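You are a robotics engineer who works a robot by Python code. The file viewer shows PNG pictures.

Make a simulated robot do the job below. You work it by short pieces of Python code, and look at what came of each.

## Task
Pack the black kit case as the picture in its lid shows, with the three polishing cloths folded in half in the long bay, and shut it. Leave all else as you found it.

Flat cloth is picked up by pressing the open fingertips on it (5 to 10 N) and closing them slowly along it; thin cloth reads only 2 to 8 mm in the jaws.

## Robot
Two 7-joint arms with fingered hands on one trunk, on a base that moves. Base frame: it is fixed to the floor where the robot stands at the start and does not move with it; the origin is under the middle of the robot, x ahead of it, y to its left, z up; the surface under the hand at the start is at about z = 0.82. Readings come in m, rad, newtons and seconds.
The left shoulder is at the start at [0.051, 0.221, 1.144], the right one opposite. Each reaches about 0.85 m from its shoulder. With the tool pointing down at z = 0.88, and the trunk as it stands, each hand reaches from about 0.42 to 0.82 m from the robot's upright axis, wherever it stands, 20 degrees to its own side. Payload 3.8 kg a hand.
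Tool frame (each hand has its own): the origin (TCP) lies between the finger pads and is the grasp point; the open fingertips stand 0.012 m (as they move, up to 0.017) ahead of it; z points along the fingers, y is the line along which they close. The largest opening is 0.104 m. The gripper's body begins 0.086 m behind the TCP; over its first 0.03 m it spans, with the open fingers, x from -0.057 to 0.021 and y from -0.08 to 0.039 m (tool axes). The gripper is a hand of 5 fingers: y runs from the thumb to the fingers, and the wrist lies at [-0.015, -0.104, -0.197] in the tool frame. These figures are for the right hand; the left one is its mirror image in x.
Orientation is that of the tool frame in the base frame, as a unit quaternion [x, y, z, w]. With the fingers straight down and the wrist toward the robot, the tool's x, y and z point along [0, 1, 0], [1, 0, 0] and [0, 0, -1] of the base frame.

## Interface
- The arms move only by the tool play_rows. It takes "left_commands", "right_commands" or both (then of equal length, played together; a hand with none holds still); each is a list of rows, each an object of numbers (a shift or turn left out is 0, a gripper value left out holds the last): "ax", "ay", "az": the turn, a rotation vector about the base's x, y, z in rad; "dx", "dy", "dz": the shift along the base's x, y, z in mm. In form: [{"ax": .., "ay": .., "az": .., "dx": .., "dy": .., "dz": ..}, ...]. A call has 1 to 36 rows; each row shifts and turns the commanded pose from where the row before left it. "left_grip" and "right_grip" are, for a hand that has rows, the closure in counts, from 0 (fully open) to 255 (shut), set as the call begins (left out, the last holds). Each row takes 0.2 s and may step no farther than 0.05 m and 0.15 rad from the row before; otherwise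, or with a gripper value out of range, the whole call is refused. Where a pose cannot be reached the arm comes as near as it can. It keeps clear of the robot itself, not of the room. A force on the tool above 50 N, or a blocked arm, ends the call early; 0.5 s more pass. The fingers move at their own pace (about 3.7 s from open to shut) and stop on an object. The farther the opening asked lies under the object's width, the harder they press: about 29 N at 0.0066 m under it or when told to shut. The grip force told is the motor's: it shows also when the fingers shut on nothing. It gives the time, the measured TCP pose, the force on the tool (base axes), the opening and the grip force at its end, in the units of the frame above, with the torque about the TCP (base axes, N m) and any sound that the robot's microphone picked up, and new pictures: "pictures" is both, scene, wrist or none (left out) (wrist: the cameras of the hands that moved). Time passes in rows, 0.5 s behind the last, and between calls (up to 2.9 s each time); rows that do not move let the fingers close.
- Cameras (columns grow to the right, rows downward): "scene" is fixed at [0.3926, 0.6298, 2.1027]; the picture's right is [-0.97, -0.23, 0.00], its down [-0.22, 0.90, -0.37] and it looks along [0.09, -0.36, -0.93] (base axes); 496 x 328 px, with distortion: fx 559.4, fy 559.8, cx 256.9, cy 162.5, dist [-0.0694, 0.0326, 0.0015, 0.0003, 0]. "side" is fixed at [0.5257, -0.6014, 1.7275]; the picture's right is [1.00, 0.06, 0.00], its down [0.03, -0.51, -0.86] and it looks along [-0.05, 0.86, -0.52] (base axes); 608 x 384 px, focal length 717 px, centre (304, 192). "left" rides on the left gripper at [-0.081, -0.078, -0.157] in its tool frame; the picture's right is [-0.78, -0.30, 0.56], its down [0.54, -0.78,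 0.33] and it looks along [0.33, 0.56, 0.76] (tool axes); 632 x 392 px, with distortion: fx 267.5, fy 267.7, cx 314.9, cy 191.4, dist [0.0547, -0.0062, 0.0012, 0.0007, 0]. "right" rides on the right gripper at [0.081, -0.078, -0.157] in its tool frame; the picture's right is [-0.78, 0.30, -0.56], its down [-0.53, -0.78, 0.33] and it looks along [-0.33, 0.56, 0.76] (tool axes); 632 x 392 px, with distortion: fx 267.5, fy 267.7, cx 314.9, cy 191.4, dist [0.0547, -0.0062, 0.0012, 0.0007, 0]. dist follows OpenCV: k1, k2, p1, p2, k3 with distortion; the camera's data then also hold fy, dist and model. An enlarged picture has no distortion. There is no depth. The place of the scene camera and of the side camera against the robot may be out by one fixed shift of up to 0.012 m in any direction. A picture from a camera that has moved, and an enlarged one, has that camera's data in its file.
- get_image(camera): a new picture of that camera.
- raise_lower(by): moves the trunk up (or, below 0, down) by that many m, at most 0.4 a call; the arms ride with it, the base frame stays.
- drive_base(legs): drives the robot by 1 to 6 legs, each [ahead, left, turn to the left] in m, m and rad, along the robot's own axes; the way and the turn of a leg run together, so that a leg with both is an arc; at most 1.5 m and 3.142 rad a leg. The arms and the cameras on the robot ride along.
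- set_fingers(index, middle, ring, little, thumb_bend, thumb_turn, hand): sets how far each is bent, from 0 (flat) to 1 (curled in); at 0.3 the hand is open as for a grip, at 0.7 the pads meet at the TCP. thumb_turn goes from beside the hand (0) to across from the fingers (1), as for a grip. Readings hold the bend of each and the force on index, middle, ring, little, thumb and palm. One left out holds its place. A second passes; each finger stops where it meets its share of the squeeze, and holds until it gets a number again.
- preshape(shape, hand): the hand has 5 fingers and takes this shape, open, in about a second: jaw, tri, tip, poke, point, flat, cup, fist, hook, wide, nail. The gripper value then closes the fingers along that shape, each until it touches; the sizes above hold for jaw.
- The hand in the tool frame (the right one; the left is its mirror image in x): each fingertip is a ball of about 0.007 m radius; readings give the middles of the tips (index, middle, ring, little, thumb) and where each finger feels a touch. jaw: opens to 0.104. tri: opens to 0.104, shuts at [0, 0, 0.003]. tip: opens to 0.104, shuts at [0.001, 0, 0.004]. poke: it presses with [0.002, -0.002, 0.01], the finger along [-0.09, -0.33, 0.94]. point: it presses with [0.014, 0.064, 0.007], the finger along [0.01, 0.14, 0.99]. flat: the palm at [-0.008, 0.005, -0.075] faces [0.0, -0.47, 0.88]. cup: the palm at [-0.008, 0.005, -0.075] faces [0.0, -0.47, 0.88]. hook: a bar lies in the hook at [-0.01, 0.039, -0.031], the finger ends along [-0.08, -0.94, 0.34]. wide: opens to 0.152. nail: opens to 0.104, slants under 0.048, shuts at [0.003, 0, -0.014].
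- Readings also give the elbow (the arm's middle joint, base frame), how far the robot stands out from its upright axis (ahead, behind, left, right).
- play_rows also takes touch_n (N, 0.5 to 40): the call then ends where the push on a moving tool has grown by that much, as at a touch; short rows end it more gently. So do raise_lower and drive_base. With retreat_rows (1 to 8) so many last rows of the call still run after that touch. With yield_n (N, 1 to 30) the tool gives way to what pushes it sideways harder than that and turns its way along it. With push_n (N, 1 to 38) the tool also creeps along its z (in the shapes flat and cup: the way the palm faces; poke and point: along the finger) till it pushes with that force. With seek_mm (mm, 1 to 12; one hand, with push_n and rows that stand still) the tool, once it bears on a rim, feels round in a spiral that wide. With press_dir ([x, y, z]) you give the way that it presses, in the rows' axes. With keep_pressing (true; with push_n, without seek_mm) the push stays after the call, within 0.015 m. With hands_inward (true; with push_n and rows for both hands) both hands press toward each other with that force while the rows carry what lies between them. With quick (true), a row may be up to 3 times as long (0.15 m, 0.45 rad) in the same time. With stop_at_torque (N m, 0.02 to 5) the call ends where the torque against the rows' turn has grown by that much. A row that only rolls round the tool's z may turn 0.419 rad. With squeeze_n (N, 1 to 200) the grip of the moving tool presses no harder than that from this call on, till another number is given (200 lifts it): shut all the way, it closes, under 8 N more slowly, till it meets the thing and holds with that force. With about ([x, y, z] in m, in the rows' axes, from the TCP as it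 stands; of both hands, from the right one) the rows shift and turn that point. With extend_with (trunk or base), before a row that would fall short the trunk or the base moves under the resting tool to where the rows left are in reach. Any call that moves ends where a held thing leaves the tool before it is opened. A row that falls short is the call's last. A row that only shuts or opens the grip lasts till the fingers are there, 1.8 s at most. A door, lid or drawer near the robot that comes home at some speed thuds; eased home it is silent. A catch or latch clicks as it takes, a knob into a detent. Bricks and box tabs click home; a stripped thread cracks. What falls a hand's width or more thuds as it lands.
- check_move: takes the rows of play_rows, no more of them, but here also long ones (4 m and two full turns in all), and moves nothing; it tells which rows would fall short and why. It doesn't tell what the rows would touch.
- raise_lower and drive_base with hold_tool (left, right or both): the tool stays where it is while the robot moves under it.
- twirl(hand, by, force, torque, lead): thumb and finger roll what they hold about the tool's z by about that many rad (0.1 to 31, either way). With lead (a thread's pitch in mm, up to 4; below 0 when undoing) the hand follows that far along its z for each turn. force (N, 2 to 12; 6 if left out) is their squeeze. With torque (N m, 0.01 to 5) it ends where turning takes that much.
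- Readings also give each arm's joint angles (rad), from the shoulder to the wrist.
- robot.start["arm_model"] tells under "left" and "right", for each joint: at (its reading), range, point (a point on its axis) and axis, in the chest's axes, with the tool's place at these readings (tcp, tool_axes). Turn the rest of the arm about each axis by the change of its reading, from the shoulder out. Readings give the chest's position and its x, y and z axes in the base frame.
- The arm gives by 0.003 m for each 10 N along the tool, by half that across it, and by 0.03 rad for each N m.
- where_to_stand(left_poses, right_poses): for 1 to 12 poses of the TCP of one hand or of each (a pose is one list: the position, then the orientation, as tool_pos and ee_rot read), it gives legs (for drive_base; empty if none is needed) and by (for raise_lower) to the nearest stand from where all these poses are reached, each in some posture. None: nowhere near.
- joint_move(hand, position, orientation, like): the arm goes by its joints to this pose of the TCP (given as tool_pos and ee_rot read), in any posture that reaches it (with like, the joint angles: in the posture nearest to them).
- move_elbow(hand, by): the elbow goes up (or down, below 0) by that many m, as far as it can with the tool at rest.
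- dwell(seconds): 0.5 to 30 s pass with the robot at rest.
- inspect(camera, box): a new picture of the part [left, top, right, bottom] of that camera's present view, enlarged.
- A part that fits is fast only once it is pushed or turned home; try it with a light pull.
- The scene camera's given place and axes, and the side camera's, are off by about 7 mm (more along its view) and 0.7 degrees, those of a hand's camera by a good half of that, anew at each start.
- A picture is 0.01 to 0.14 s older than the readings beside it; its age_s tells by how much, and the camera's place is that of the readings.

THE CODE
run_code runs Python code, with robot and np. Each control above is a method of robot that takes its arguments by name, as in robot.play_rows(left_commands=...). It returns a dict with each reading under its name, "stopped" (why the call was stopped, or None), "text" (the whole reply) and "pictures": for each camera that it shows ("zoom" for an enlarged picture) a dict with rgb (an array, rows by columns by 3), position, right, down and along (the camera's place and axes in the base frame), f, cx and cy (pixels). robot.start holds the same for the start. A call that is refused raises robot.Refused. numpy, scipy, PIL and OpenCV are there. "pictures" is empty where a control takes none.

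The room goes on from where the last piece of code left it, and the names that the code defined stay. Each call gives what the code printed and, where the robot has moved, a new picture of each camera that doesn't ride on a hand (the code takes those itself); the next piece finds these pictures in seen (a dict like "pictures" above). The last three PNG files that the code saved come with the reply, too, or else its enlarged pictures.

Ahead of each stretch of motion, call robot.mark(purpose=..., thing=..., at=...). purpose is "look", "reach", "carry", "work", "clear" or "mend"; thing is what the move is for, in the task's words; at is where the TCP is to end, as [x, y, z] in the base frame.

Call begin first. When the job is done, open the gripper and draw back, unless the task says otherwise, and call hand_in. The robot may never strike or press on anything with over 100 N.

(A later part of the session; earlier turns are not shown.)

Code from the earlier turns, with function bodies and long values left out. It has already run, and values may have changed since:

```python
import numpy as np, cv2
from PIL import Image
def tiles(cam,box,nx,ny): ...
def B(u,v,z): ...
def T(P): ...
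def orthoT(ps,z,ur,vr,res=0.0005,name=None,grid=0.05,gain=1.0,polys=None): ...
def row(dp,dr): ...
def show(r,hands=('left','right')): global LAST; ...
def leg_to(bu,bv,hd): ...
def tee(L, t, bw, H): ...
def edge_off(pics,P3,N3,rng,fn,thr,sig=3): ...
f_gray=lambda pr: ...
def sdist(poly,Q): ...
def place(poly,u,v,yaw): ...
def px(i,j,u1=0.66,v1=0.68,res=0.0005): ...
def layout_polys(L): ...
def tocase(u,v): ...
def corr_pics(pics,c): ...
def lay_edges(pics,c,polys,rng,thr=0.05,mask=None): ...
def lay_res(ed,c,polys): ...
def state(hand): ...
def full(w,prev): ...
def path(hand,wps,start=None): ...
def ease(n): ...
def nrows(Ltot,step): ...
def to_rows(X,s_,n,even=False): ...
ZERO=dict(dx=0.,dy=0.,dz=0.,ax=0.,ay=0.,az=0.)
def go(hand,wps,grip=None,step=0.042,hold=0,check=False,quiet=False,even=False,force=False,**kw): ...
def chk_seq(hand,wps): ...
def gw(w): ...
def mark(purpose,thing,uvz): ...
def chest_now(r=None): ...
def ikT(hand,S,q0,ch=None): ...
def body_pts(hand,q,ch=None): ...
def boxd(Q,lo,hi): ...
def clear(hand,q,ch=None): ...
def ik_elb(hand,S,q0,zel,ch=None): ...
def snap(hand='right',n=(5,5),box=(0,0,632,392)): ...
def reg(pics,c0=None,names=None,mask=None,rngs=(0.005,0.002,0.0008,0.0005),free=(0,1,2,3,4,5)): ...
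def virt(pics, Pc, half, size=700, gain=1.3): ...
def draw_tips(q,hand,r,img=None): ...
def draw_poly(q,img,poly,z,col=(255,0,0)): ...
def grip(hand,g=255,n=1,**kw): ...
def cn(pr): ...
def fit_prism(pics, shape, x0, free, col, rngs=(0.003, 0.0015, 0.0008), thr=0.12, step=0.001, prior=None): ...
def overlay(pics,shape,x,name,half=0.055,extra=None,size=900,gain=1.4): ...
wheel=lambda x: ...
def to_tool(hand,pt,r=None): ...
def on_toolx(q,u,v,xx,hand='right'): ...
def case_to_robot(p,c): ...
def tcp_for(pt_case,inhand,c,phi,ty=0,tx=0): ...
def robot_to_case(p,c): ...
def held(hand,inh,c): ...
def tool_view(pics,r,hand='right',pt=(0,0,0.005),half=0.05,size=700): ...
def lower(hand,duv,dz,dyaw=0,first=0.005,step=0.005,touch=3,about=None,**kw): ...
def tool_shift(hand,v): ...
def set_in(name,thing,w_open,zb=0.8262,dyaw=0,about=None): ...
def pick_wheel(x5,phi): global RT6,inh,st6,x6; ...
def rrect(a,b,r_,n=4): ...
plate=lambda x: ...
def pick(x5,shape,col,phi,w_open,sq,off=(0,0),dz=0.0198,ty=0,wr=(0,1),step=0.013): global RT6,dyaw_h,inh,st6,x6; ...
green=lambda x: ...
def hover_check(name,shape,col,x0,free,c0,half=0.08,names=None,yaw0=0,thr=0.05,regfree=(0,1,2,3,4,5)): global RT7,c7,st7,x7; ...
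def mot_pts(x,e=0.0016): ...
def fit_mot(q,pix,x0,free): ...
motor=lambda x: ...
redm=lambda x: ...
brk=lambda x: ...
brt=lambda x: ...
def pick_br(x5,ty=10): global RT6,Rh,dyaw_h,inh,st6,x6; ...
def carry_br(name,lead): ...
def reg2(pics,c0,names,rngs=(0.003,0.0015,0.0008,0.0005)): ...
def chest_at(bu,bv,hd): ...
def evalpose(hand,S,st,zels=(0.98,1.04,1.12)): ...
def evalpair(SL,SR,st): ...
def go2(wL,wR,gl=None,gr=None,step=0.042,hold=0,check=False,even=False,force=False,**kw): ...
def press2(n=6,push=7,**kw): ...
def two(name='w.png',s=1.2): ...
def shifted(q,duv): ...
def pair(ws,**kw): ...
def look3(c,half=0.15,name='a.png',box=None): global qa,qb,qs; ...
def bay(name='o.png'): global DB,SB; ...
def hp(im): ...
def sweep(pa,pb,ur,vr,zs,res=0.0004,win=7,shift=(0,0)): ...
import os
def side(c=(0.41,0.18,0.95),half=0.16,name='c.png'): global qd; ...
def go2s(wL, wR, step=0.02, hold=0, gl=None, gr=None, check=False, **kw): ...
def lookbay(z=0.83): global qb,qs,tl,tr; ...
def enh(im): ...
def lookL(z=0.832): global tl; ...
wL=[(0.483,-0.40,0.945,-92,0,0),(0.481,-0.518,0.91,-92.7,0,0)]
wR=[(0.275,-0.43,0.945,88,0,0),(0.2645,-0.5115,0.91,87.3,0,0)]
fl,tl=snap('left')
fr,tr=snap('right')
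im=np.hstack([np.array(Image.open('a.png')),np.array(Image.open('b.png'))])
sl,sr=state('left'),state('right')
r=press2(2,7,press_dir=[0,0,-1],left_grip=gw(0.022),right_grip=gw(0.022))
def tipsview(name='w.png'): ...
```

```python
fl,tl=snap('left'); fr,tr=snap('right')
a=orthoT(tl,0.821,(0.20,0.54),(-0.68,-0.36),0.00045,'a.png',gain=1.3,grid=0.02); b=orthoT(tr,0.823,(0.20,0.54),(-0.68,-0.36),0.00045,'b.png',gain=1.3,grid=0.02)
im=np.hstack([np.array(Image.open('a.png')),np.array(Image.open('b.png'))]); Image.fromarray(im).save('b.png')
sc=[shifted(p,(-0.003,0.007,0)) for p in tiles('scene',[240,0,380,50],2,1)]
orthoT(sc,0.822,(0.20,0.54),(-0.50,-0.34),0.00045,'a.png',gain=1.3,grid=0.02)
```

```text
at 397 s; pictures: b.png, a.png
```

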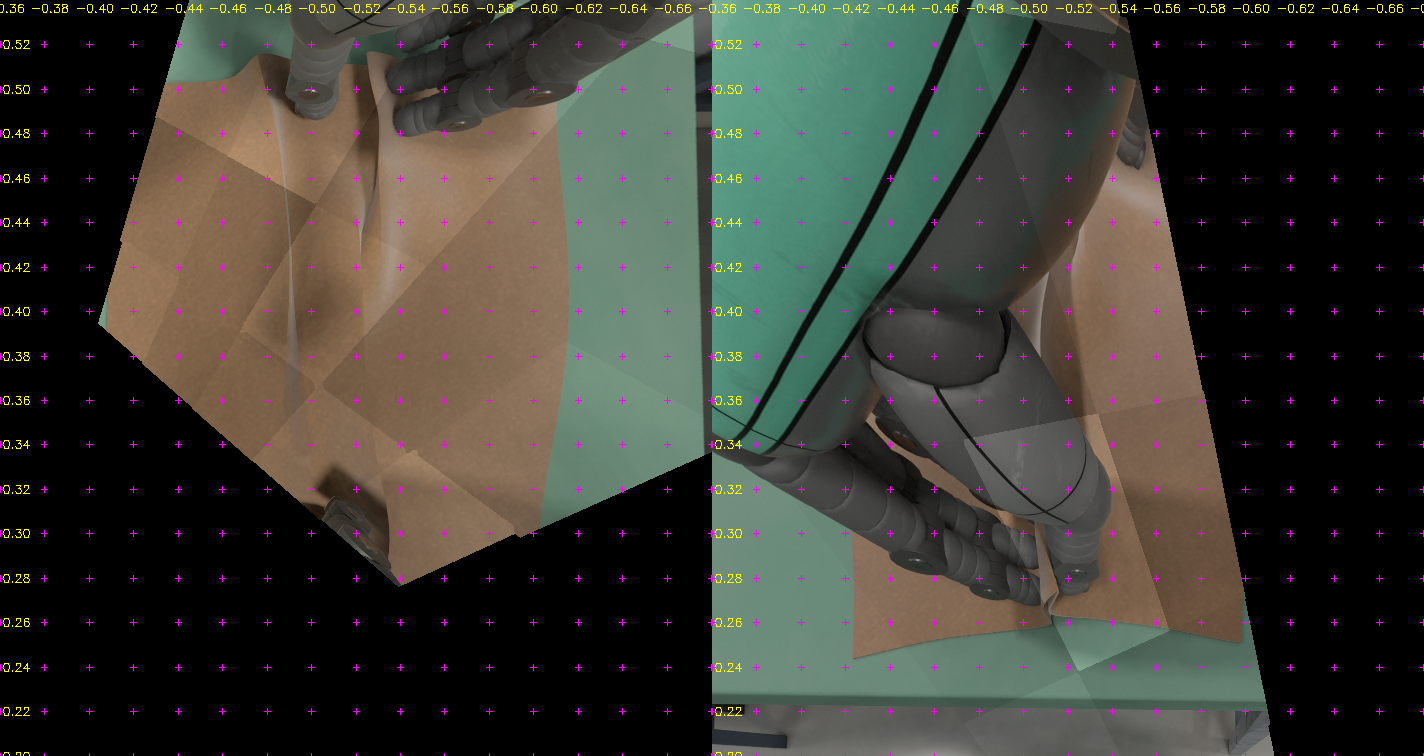

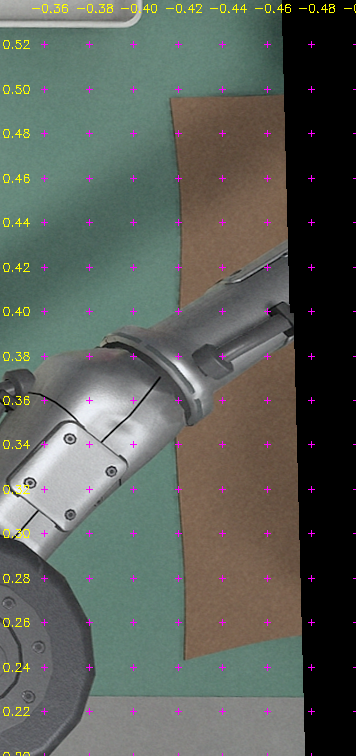

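```python
sl,sr=state('left'),state('right')
r=go2s([(0.4875,-0.517,0.845,-92.5,0,0),(0.4875,-0.509,0.852,-92.5,0,0)],[(sr[0],sr[1],sr[2]+0.001,87.8,0,0),(sr[0],sr[1],sr[2]+0.002,87.8,0,0)],step=0.008,gl=gw(0.048),gr=255,squeeze_n=200)
print(r['left_fingertips'],r['right_fingertips'])
def lookT(ur,vr,zl=0.817,zr=0.821):
    global tl,tr
    fl,tl=snap('left'); fr,tr=snap('right')
    orthoT(tl,zl,ur,vr,0.00045,'a.png',gain=1.3,grid=0.02); orthoT(tr,zr,ur,vr,0.00045,'b.png',gain=1.3,grid=0.02)
    im=np.hstack([np.array(Image.open('a.png')),np.array(Image.open('b.png'))]); os.remove('a.png'); Image.fromarray(im).save('b.png')
lookT((0.20,0.54),(-0.68,-0.36)); tipsview()
sc=[shifted(p,(-0.003,0.007,0)) for p in tiles('scene',[240,0,380,50],2,1)]
orthoT(sc,0.822,(0.20,0.54),(-0.50,-0.34),0.00045,'c.png',gain=1.3,grid=0.02)
```

```text
rows 5 spacing 0.2096..0.2106
t 399.3 stopped None base [-0.0391, -0.3135, 0.08]
left uvz [ 0.4883 -0.5077  0.8502] phi -92.2 zax [-0.01  0.   -1.  ] F [0.2, 0.0, 0.4] w 0.048 gf 0.1 elb [ 0.3  -0.15  1.03] q [ 1.83  0.03 -1.46  0.88  1.89 -1.13 -0.71] ff [0.1, 0.0, 0.0, 0.0, 0.1, 0.1]
right uvz [ 0.2789 -0.5108  0.8311] phi 87.6 zax [-0.  0. -1.] F [0.7, -0.5, 1.8] w 0.0 gf 29.0 elb [ 0.03 -0.81  1.02] q [ 1.7   1.29 -1.41  2.16  2.03 -1.16 -0.89] ff [0.0, 0.0, 0.0, 0.1, 0.1, 0.0]
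extra {"left joints allow a turn about the tool's z of": [0.349, -2.269], "right joints allow a turn about the tool's z of": [0.873, -2.618]}
[[-0.006, 0.0311, 0.0033], [0.011, 0.0313, 0.0037], [0.0282, 0.0318, 0.0008], [0.0412, 0.0332, -0.012], [0.0003, -0.0324, 0.0031]] [[0.0071, 0.0031, 0.004], [-0.0053, 0.0044, 0.0045], [-0.0283, -0.0011, 0.0011], [-0.0428, 0.0025, -0.0126], [0.0002, -0.005, 0.0007]]
at 399 s; pictures: scene, side, b.png, w.png, c.png
```

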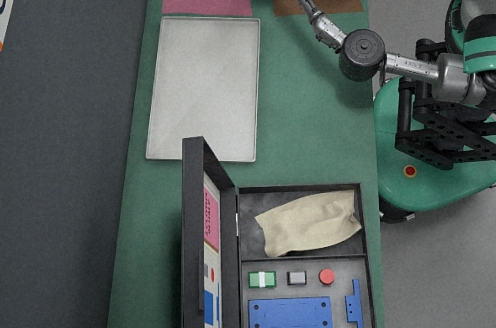

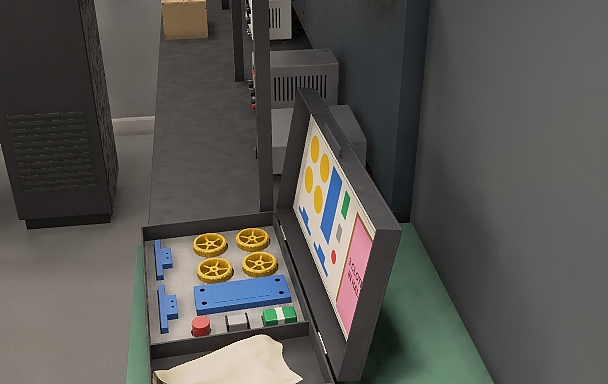

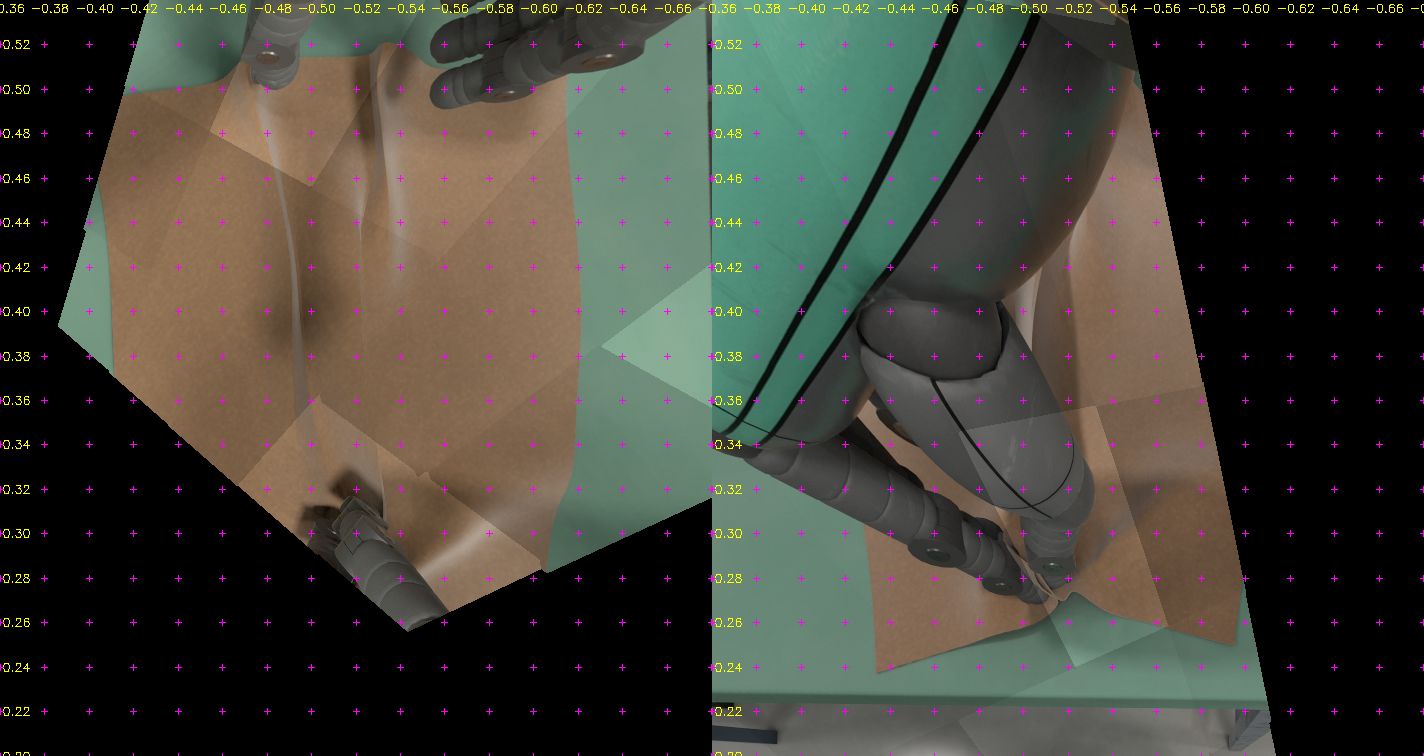

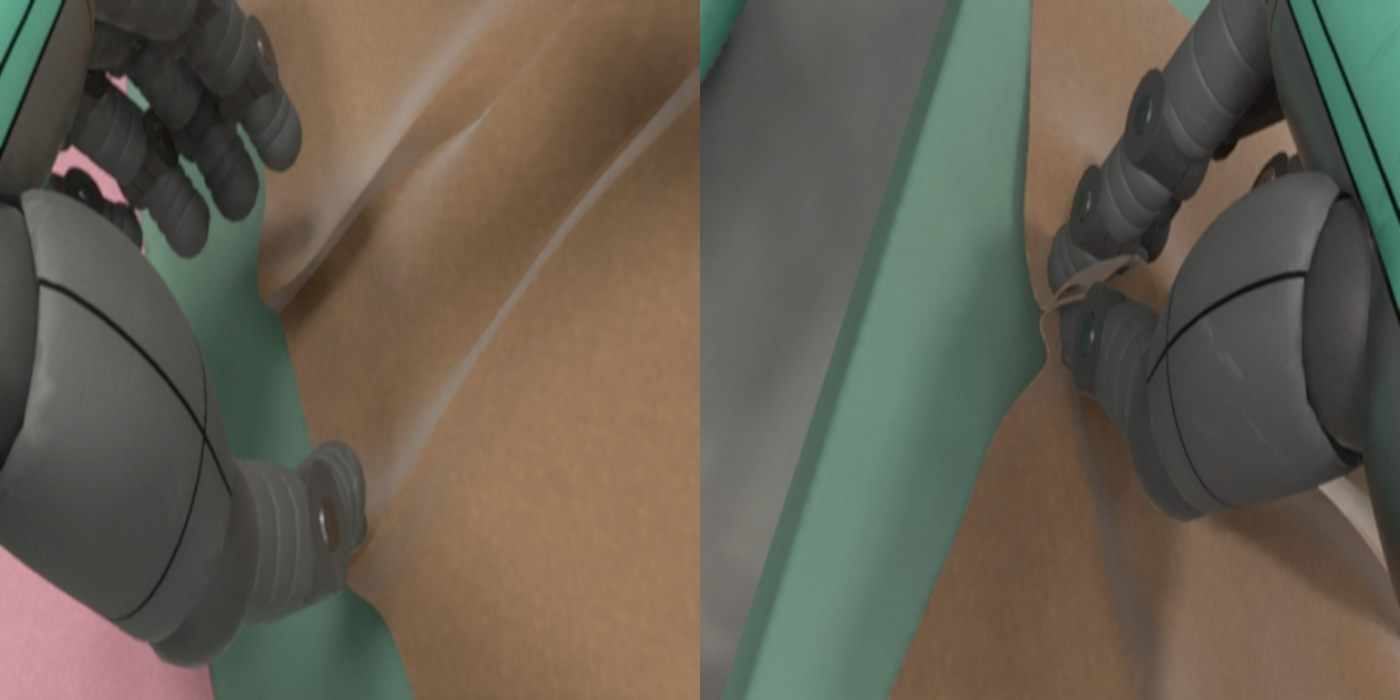

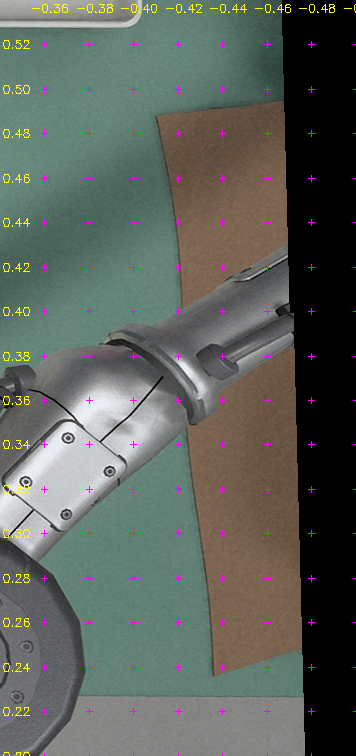

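```python
r=go('left',[(0.484,-0.507,0.845,-92,0,0),(0.484,-0.507,0.832,-92,0,0)],grip=gw(0.056),step=0.007)
r=robot.play_rows(left_commands=[ZERO]*4,push_n=7,press_dir=[0,0,-1]); show(r,('left',))
d=B(-0.002,0.026,0)
r=robot.play_rows(left_commands=[row(d/9,np.zeros(3))]*9+[ZERO]*2,push_n=7,press_dir=[0,0,-1],left_grip=255,squeeze_n=200); show(r); print(r['left_fingertips'])
lookT((0.20,0.54),(-0.68,-0.36)); tipsview()
sc=[shifted(p,(-0.003,0.007,0)) for p in tiles('scene',[240,0,380,50],2,1)]
orthoT(sc,0.822,(0.20,0.54),(-0.50,-0.34),0.00045,'c.png',gain=1.3,grid=0.02)
```

```text
t 400.5 stopped None base [-0.0391, -0.3134, 0.08]
left uvz [ 0.4839 -0.5073  0.8322] phi -92.4 zax [ 0.  0. -1.] F [0.0, -0.1, 0.5] w 0.0548 gf 0.0 elb [ 0.3  -0.14  1.02] q [ 1.8   0.05 -1.47  0.93  1.86 -1.1  -0.7 ] ff [0.0, 0.0, 0.1, 0.1, 0.1, 0.1]
extra {"left joints allow a turn about the tool's z of": [0.349, -2.269]}
t 401.8 stopped None base [-0.0391, -0.3135, 0.08]
left uvz [ 0.4837 -0.5077  0.8271] phi -92.2 zax [ 0.01 -0.   -1.  ] F [0.8, -0.4, 8.0] w 0.055 gf 0.1 elb [ 0.3  -0.14  1.02] q [ 1.79  0.06 -1.47  0.94  1.85 -1.08 -0.7 ] ff [0.1, 0.0, 0.0, 0.0, 0.0, 0.0]
extra {'left_mean force': [0.5, -0.05, 3.98], 'right_mean force': [0.8, -0.94, 2.79], "left joints allow a turn about the tool's z of": [0.349, -2.269]}
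t 404.5 stopped None base [-0.0391, -0.3134, 0.08]
left uvz [ 0.4821 -0.4816  0.8278] phi -92.2 zax [ 0.01 -0.01 -1.  ] F [0.0, 0.8, 8.5] w 0.0204 gf 0.1 elb [ 0.3  -0.11  1.01] q [ 1.78  0.16 -1.46  1.06  1.84 -1.08 -0.68] ff [0.0, 0.0, 0.0, 0.0, 0.0, 0.0]
right uvz [ 0.2781 -0.5105  0.8311] phi 87.6 zax [-0.  0. -1.] F [1.1, -0.6, 2.0] w 0.0 gf 28.4 elb [ 0.03 -0.81  1.02] q [ 1.7   1.29 -1.41  2.16  2.03 -1.16 -0.89] ff [0.0, 0.0, 0.0, 0.1, 0.1, 0.1]
extra {'left_mean force': [0.77, -0.97, 7.28], 'right_mean force': [1.15, -0.8, 2.37], "left joints allow a turn about the tool's z of": [0.524, -2.443]}
[[-0.0061, 0.0312, 0.0038], [0.0107, 0.0235, 0.0052], [0.0274, -0.0013, -0.0002], [0.0428, 0.0018, -0.0123], [0.0002, -0.0112, 0.0033]]
at 405 s; pictures: scene, side, b.png, w.png, c.png
```

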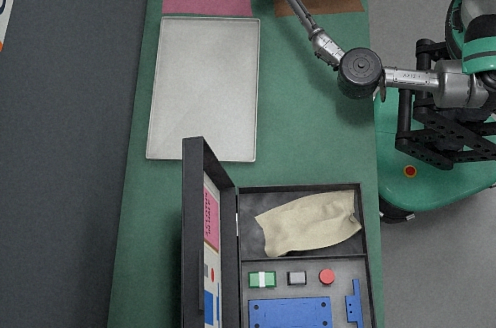

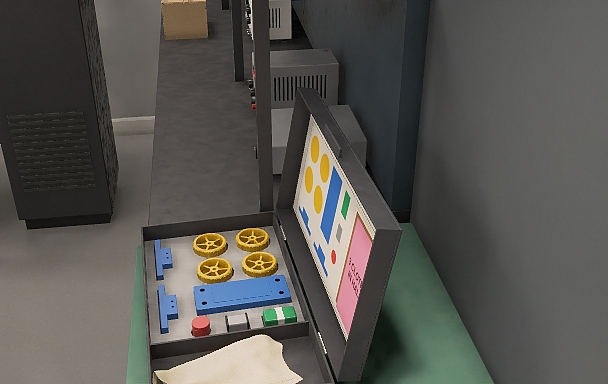

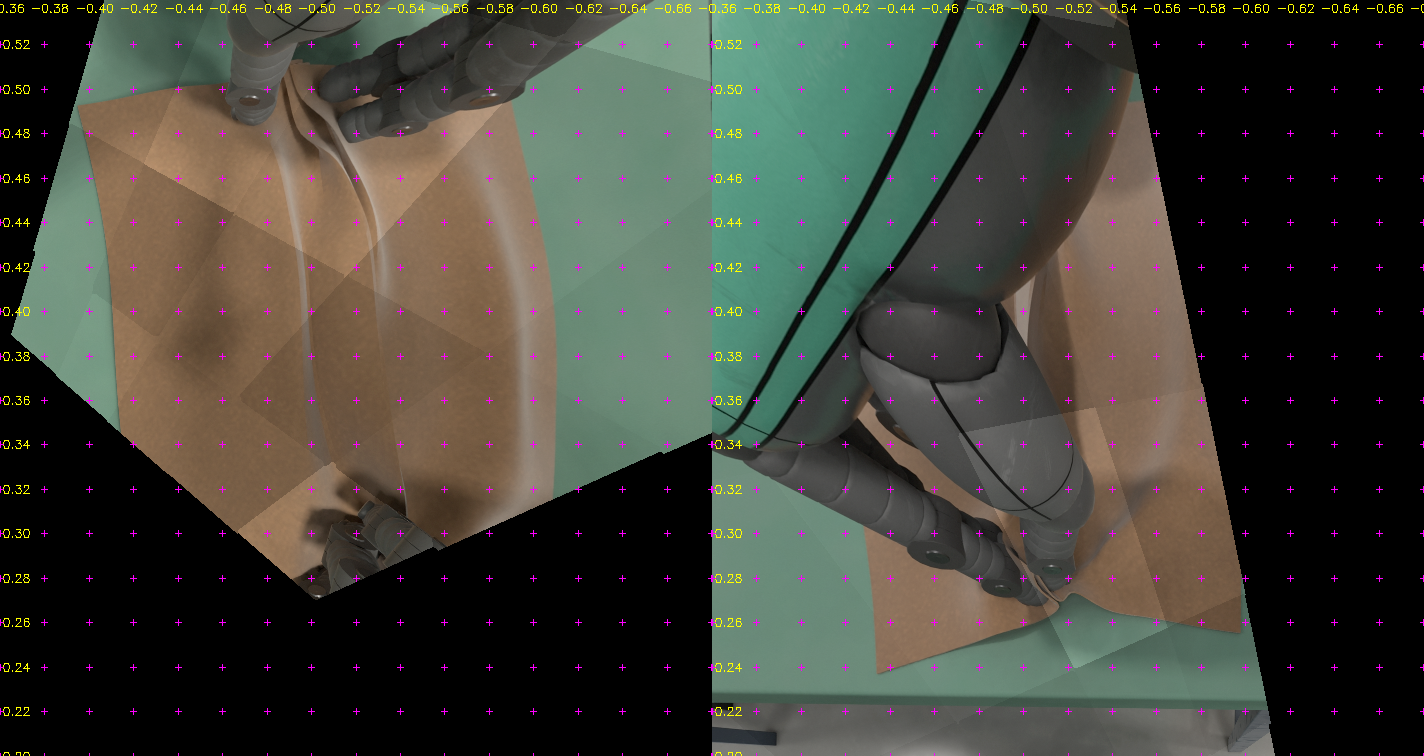

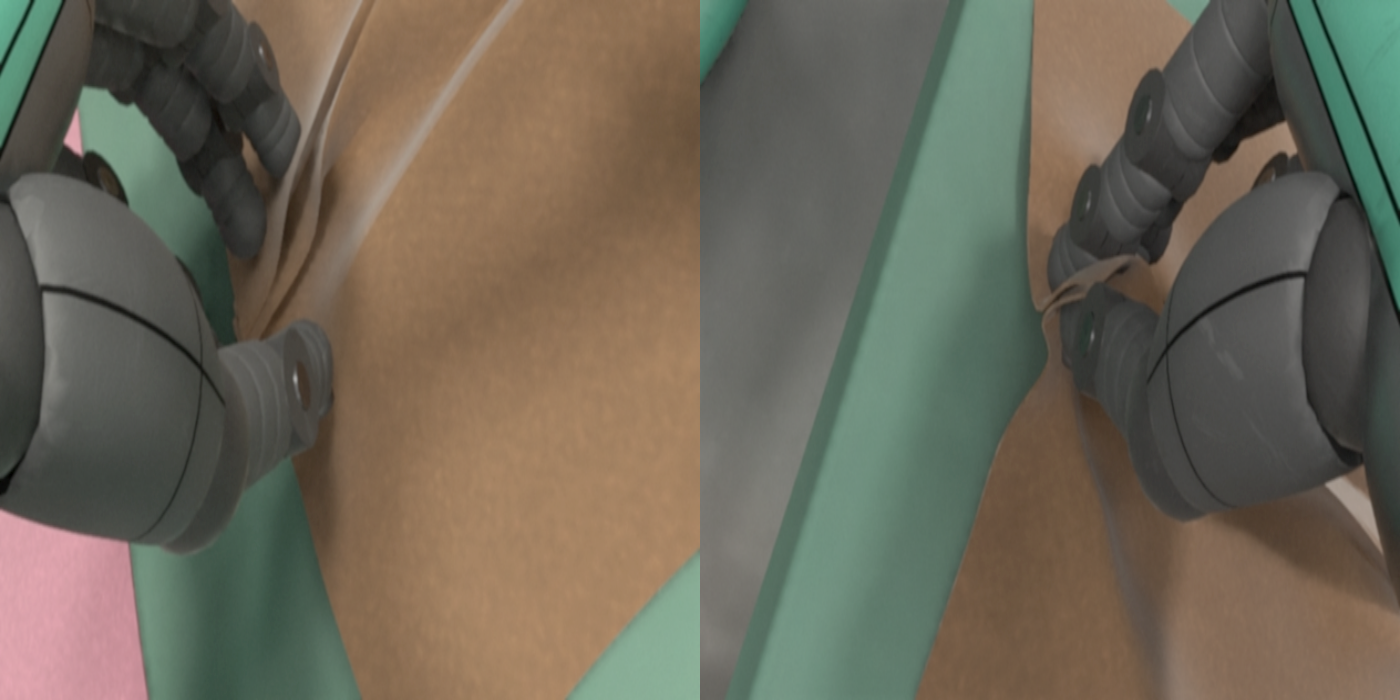

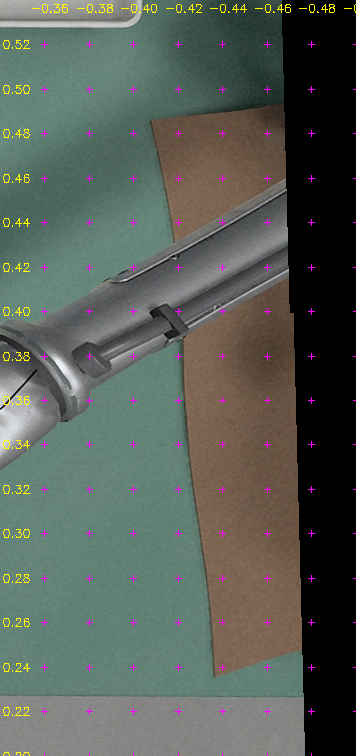

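```python
r=robot.play_rows(left_commands=[ZERO]*5,push_n=4,press_dir=[0,0,-1],left_grip=255,squeeze_n=200); show(r); print(r['left_fingertips'])
lookT((0.20,0.54),(-0.68,-0.36)); tipsview()
```

```text
t 406.0 stopped None base [-0.0391, -0.3135, 0.08]
left uvz [ 0.4814 -0.4826  0.8288] phi -92.4 zax [ 0.01 -0.01 -1.  ] F [-0.2, -2.3, 5.5] w 0.009 gf 28.8 elb [ 0.3  -0.11  1.01] q [ 1.78  0.16 -1.46  1.06  1.84 -1.08 -0.68] ff [0.0, 0.0, 0.0, 0.1, 0.1, 0.0]
right uvz [ 0.2781 -0.5106  0.8311] phi 87.6 zax [-0.  0. -1.] F [0.6, 0.3, 2.2] w 0.0 gf 28.6 elb [ 0.03 -0.81  1.02] q [ 1.7   1.29 -1.41  2.16  2.03 -1.16 -0.89] ff [0.0, 0.1, 0.0, 0.0, 0.1, 0.0]
extra {'left_mean force': [-0.02, -1.47, 5.21], 'right_mean force': [0.47, -0.03, 2.25], "left joints allow a turn about the tool's z of": [0.524, -2.443]}
[[-0.0066, 0.0207, 0.0027], [0.0107, 0.012, 0.0029], [0.0275, 0.0161, 0.0], [0.043, 0.0179, -0.0118], [-0.0024, 0.0137, -0.0039]]
at 406 s; pictures: scene, side, b.png, w.png
```

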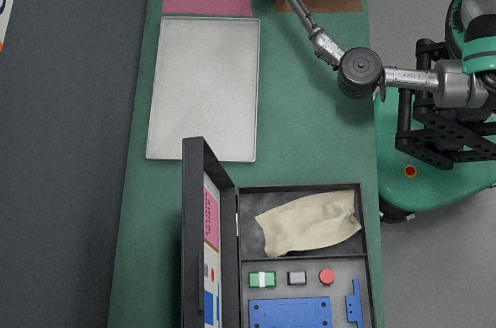

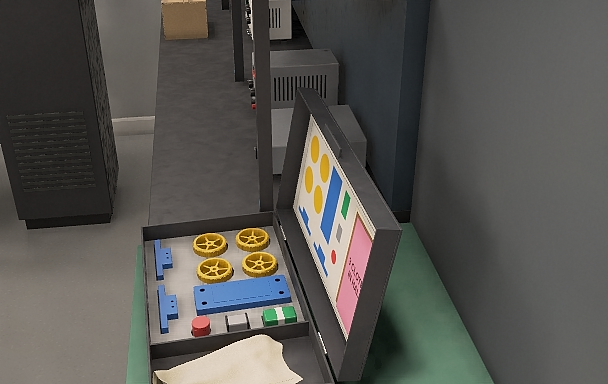

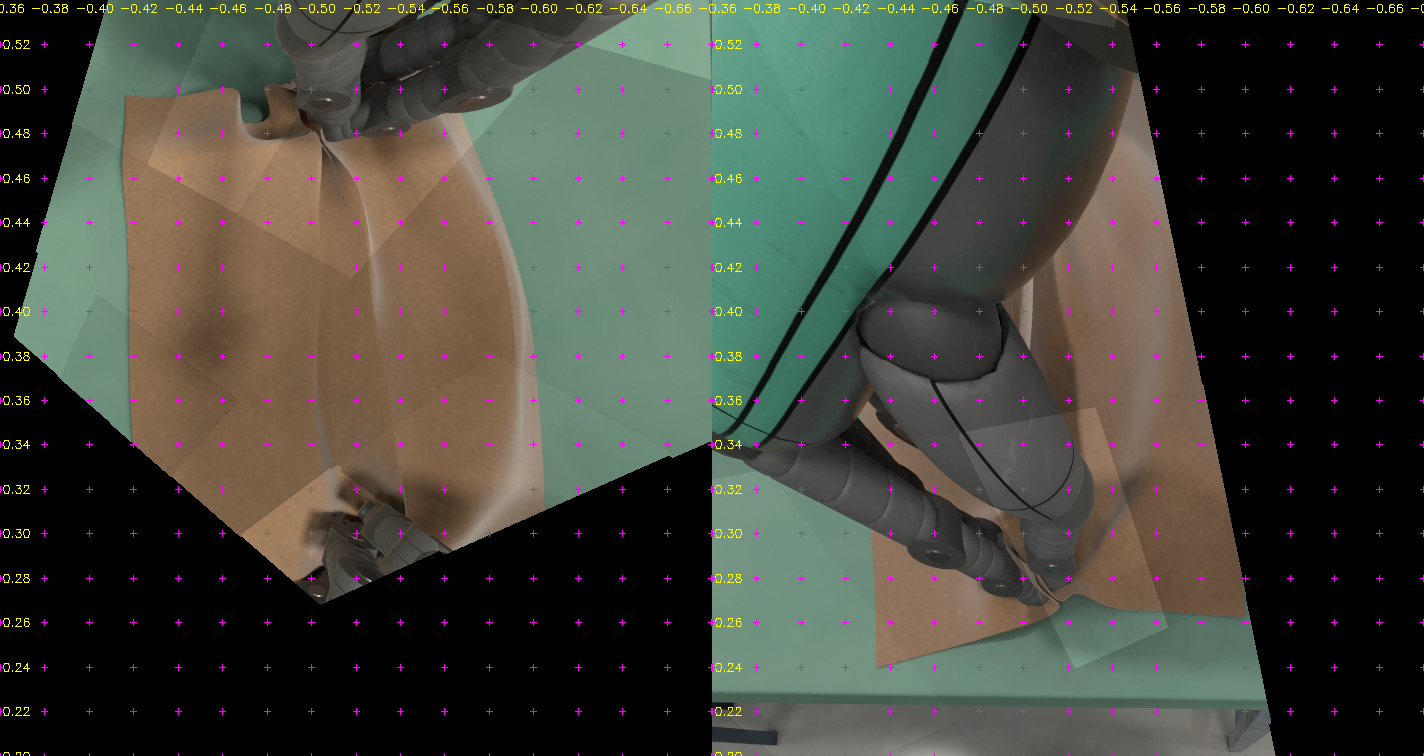

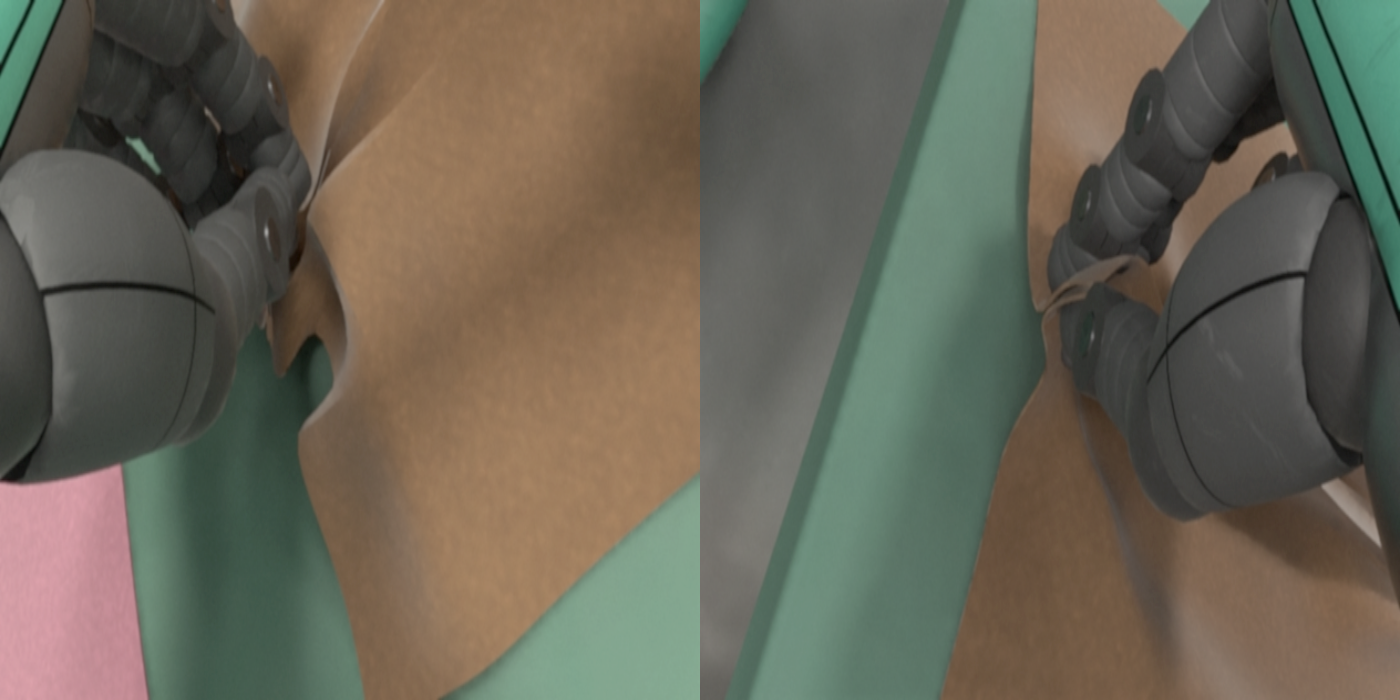

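```python
mark('carry','brown polishing cloth',(0.53,0.24,0.865))
sl,sr=state('left'),state('right')
r=go2s([(sl[0]-0.002,-0.486,0.888,-92,0,0)],[(sr[0]+0.002,sr[1],0.89,88,0,0)],step=0.014); print(r['left_fingertips'],r['right_fingertips'])
two('w.png'); tipsview('a.png')
```

```text
rows 6 spacing 0.2008..0.2052
t 407.7 stopped stopped in row 6 (left hand): the held thing left the tool; the commanded pose is now the measured one base [-0.0391, -0.3135, 0.08]
left uvz [ 0.4794 -0.4843  0.8848] phi -91.8 zax [-0.    0.01 -1.  ] F [0.1, 0.0, 0.3] w 0.004 gf 0.1 elb [ 0.3  -0.12  1.04] q [ 1.86  0.13 -1.41  1.04  1.85 -1.18 -0.62] ff [0.0, 0.0, 0.0, 0.0, 0.0, 0.0]
right uvz [ 0.2803 -0.511   0.8903] phi 88.1 zax [-0.   -0.01 -1.  ] F [0.7, -0.4, 0.3] w 0.0 gf 28.8 elb [ 0.04 -0.81  1.03] q [ 1.78  1.26 -1.31  2.14  2.11 -1.29 -0.82] ff [0.1, 0.0, 0.0, 0.0, 0.0, 0.0]
extra {"left joints allow a turn about the tool's z of": [0.524, -2.443], "right joints allow a turn about the tool's z of": [1.047, -2.618], 'stopped in row 6 (left hand)': 'the held thing left the tool; the commanded pose is now the measured one'}
[[-0.0069, 0.0204, 0.0043], [0.0107, 0.0098, 0.0034], [0.0282, 0.0134, -0.0003], [0.0415, 0.0138, -0.0118], [-0.0013, 0.0067, 0.0001]] [[0.0071, 0.0031, 0.004], [-0.0075, 0.0037, 0.0053], [-0.0283, -0.0011, 0.0011], [-0.0428, 0.0025, -0.0126], [0.0002, -0.005, 0.0007]]
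at 408 s; pictures: scene, side, w.png, a.png
```

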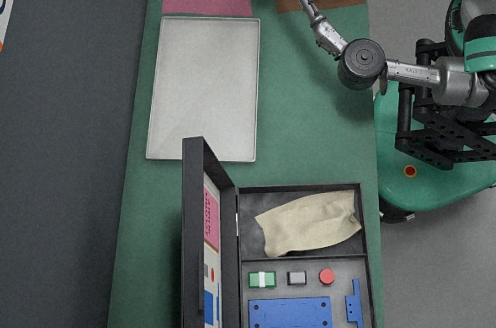

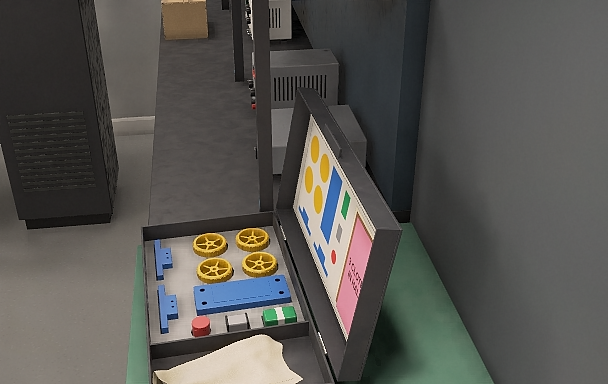

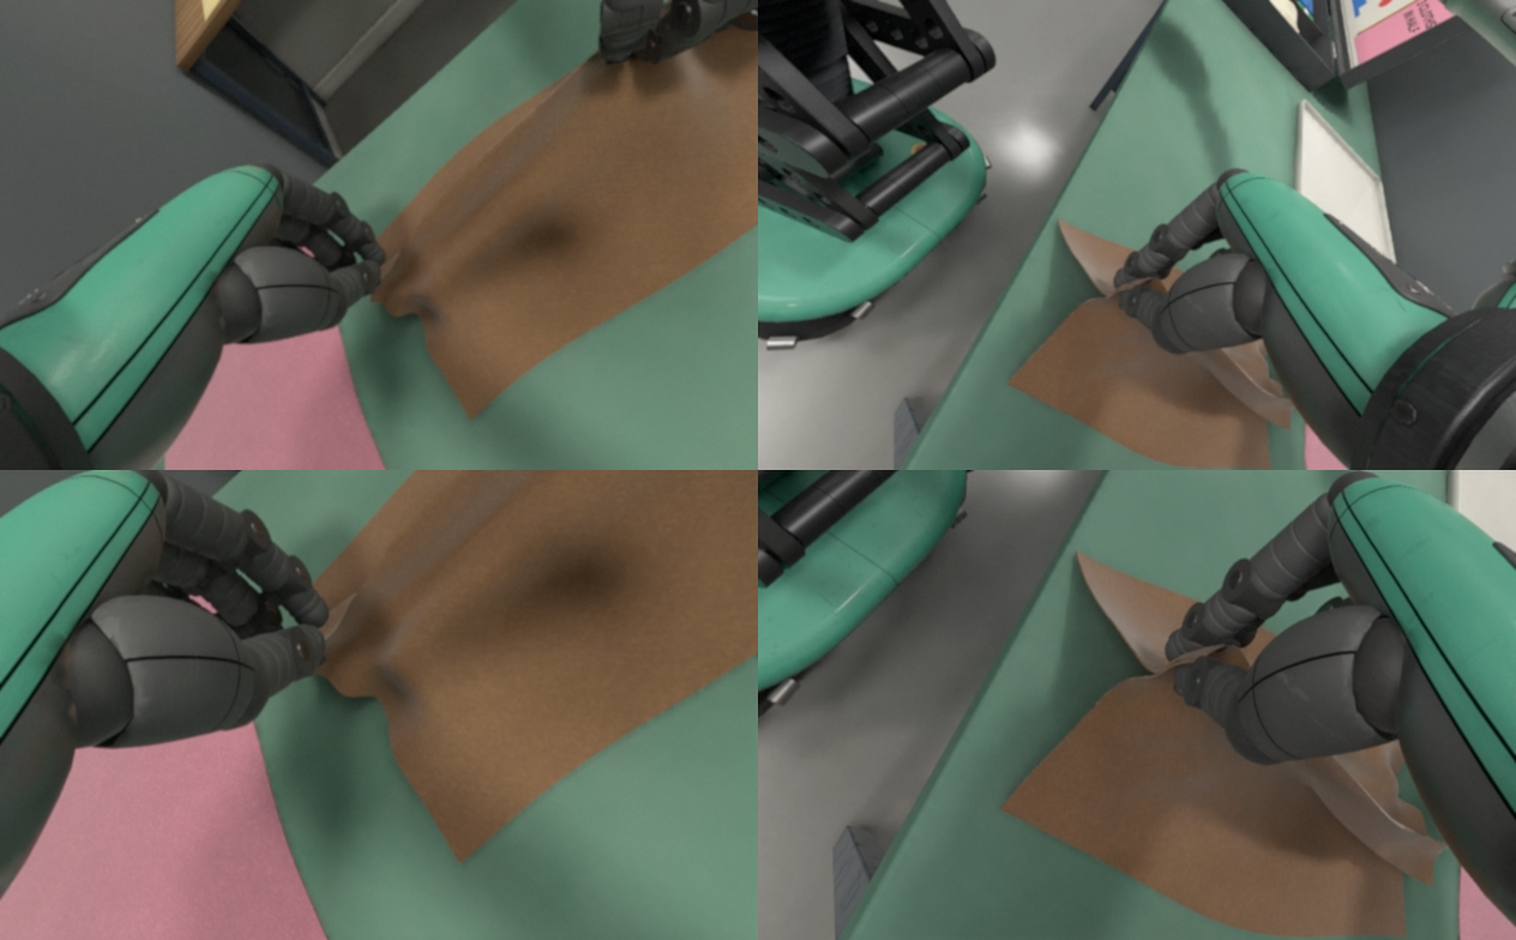

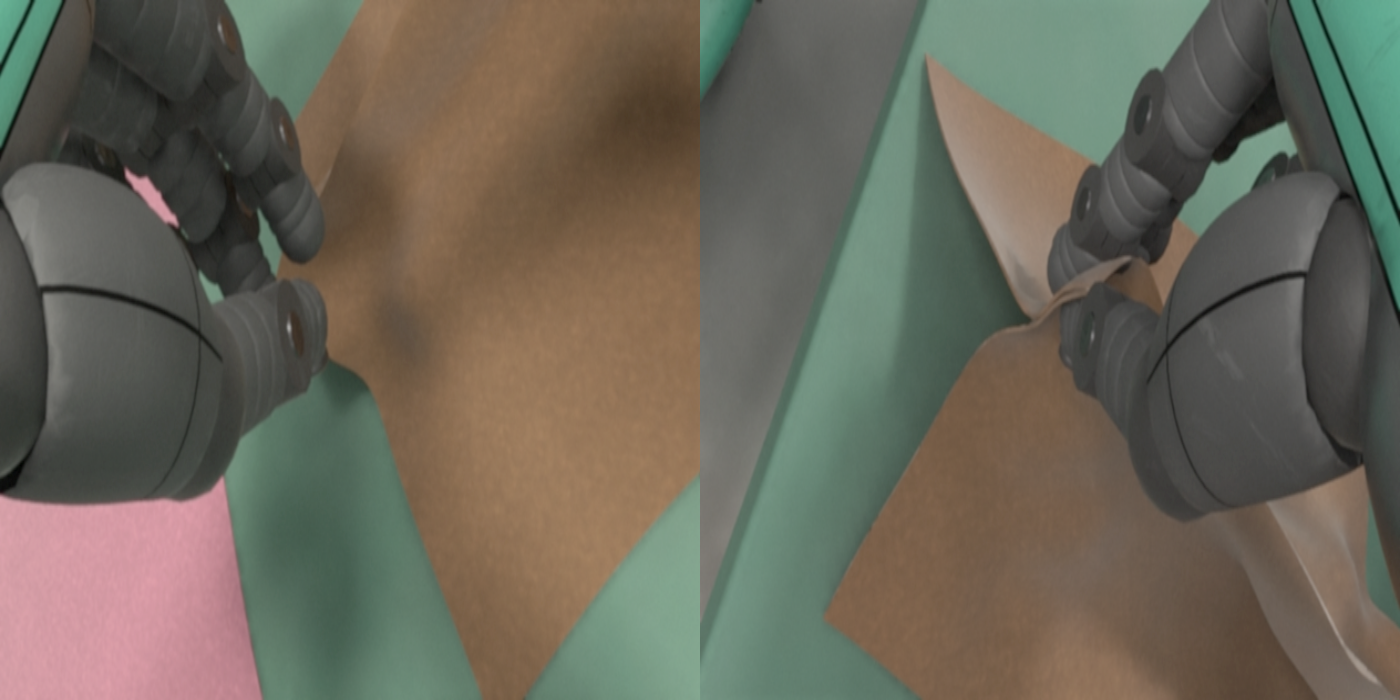

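```python
lookT((0.20,0.54),(-0.68,-0.36))
c=(0.47,-0.50,0.83)
qa=virt(tl,B(*c),0.11,750,1.3); qb=virt(tr,B(*c),0.11,750,1.3)
Image.fromarray(np.hstack([qa['rgb'],qb['rgb']])).save('a.png')
sc=[shifted(p,(-0.003,0.007,0)) for p in tiles('scene',[240,0,380,50],2,1)]
orthoT(sc,0.822,(0.20,0.54),(-0.50,-0.34),0.00045,'c.png',gain=1.3,grid=0.02)
print(T(np.array(tl[0]['position'])),T(np.array(tr[0]['position'])))
```

```text
[ 0.40174954 -0.4041603   1.0428    ] [ 0.19680812 -0.58530912  1.0471    ]
at 408 s; pictures: b.png, a.png, c.png
```

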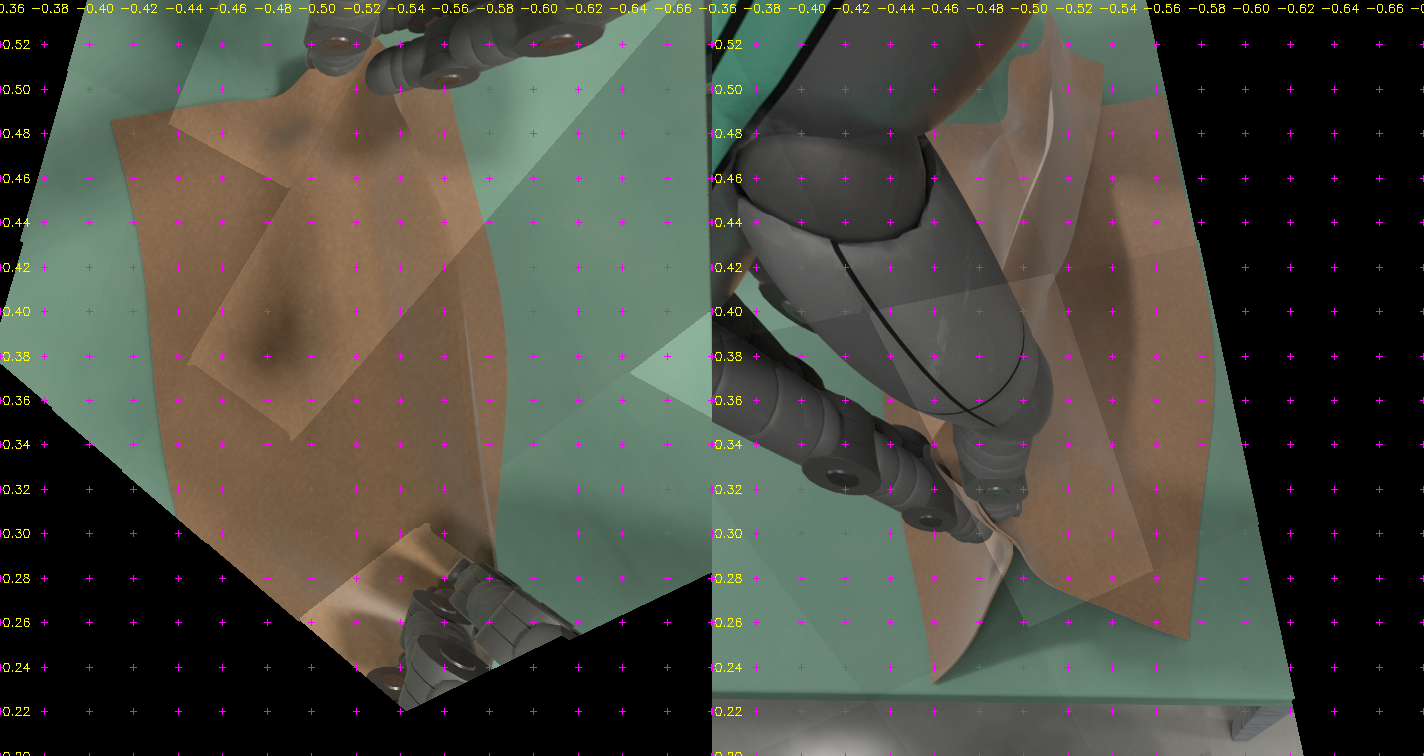

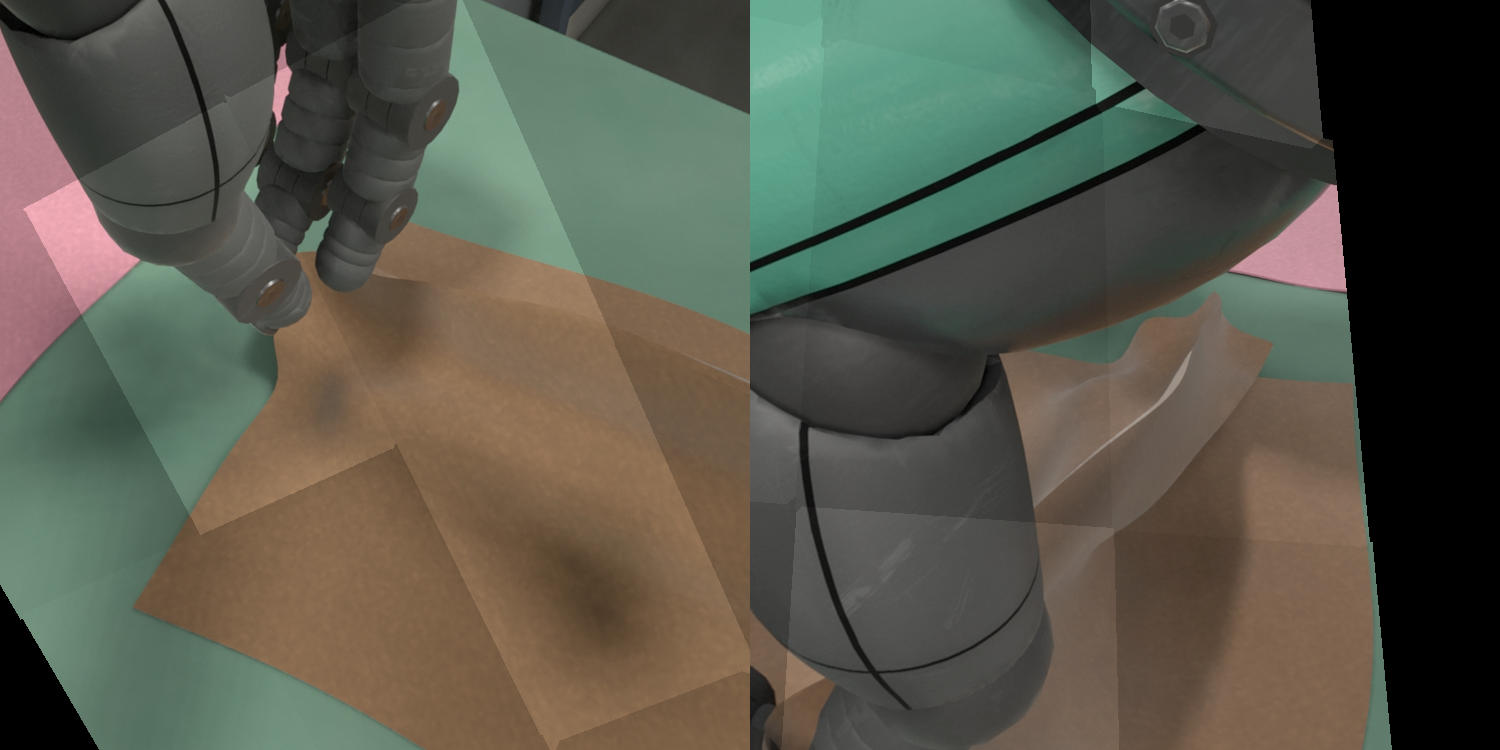

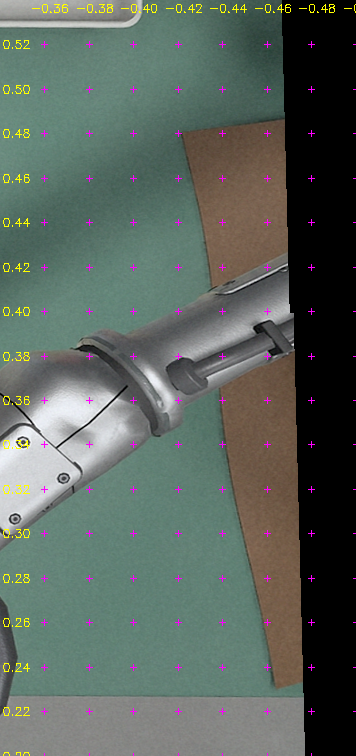

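```python
c=(0.49,-0.505,0.835)
qa=virt(tl,B(*c),0.055,750,1.5); qb=virt(tr,B(*c),0.055,750,1.5)
def stretch(im):
    lo,hi=np.percentile(im,[2,99.5]); return np.clip((im.astype(float)-lo)/(hi-lo)*255,0,255).astype(np.uint8)
Image.fromarray(np.hstack([stretch(qa['rgb']),stretch(qb['rgb'])])).save('a.png')
# offset between the two hand cameras on the far right corner
```

```text
at 408 s; pictures: a.png
```

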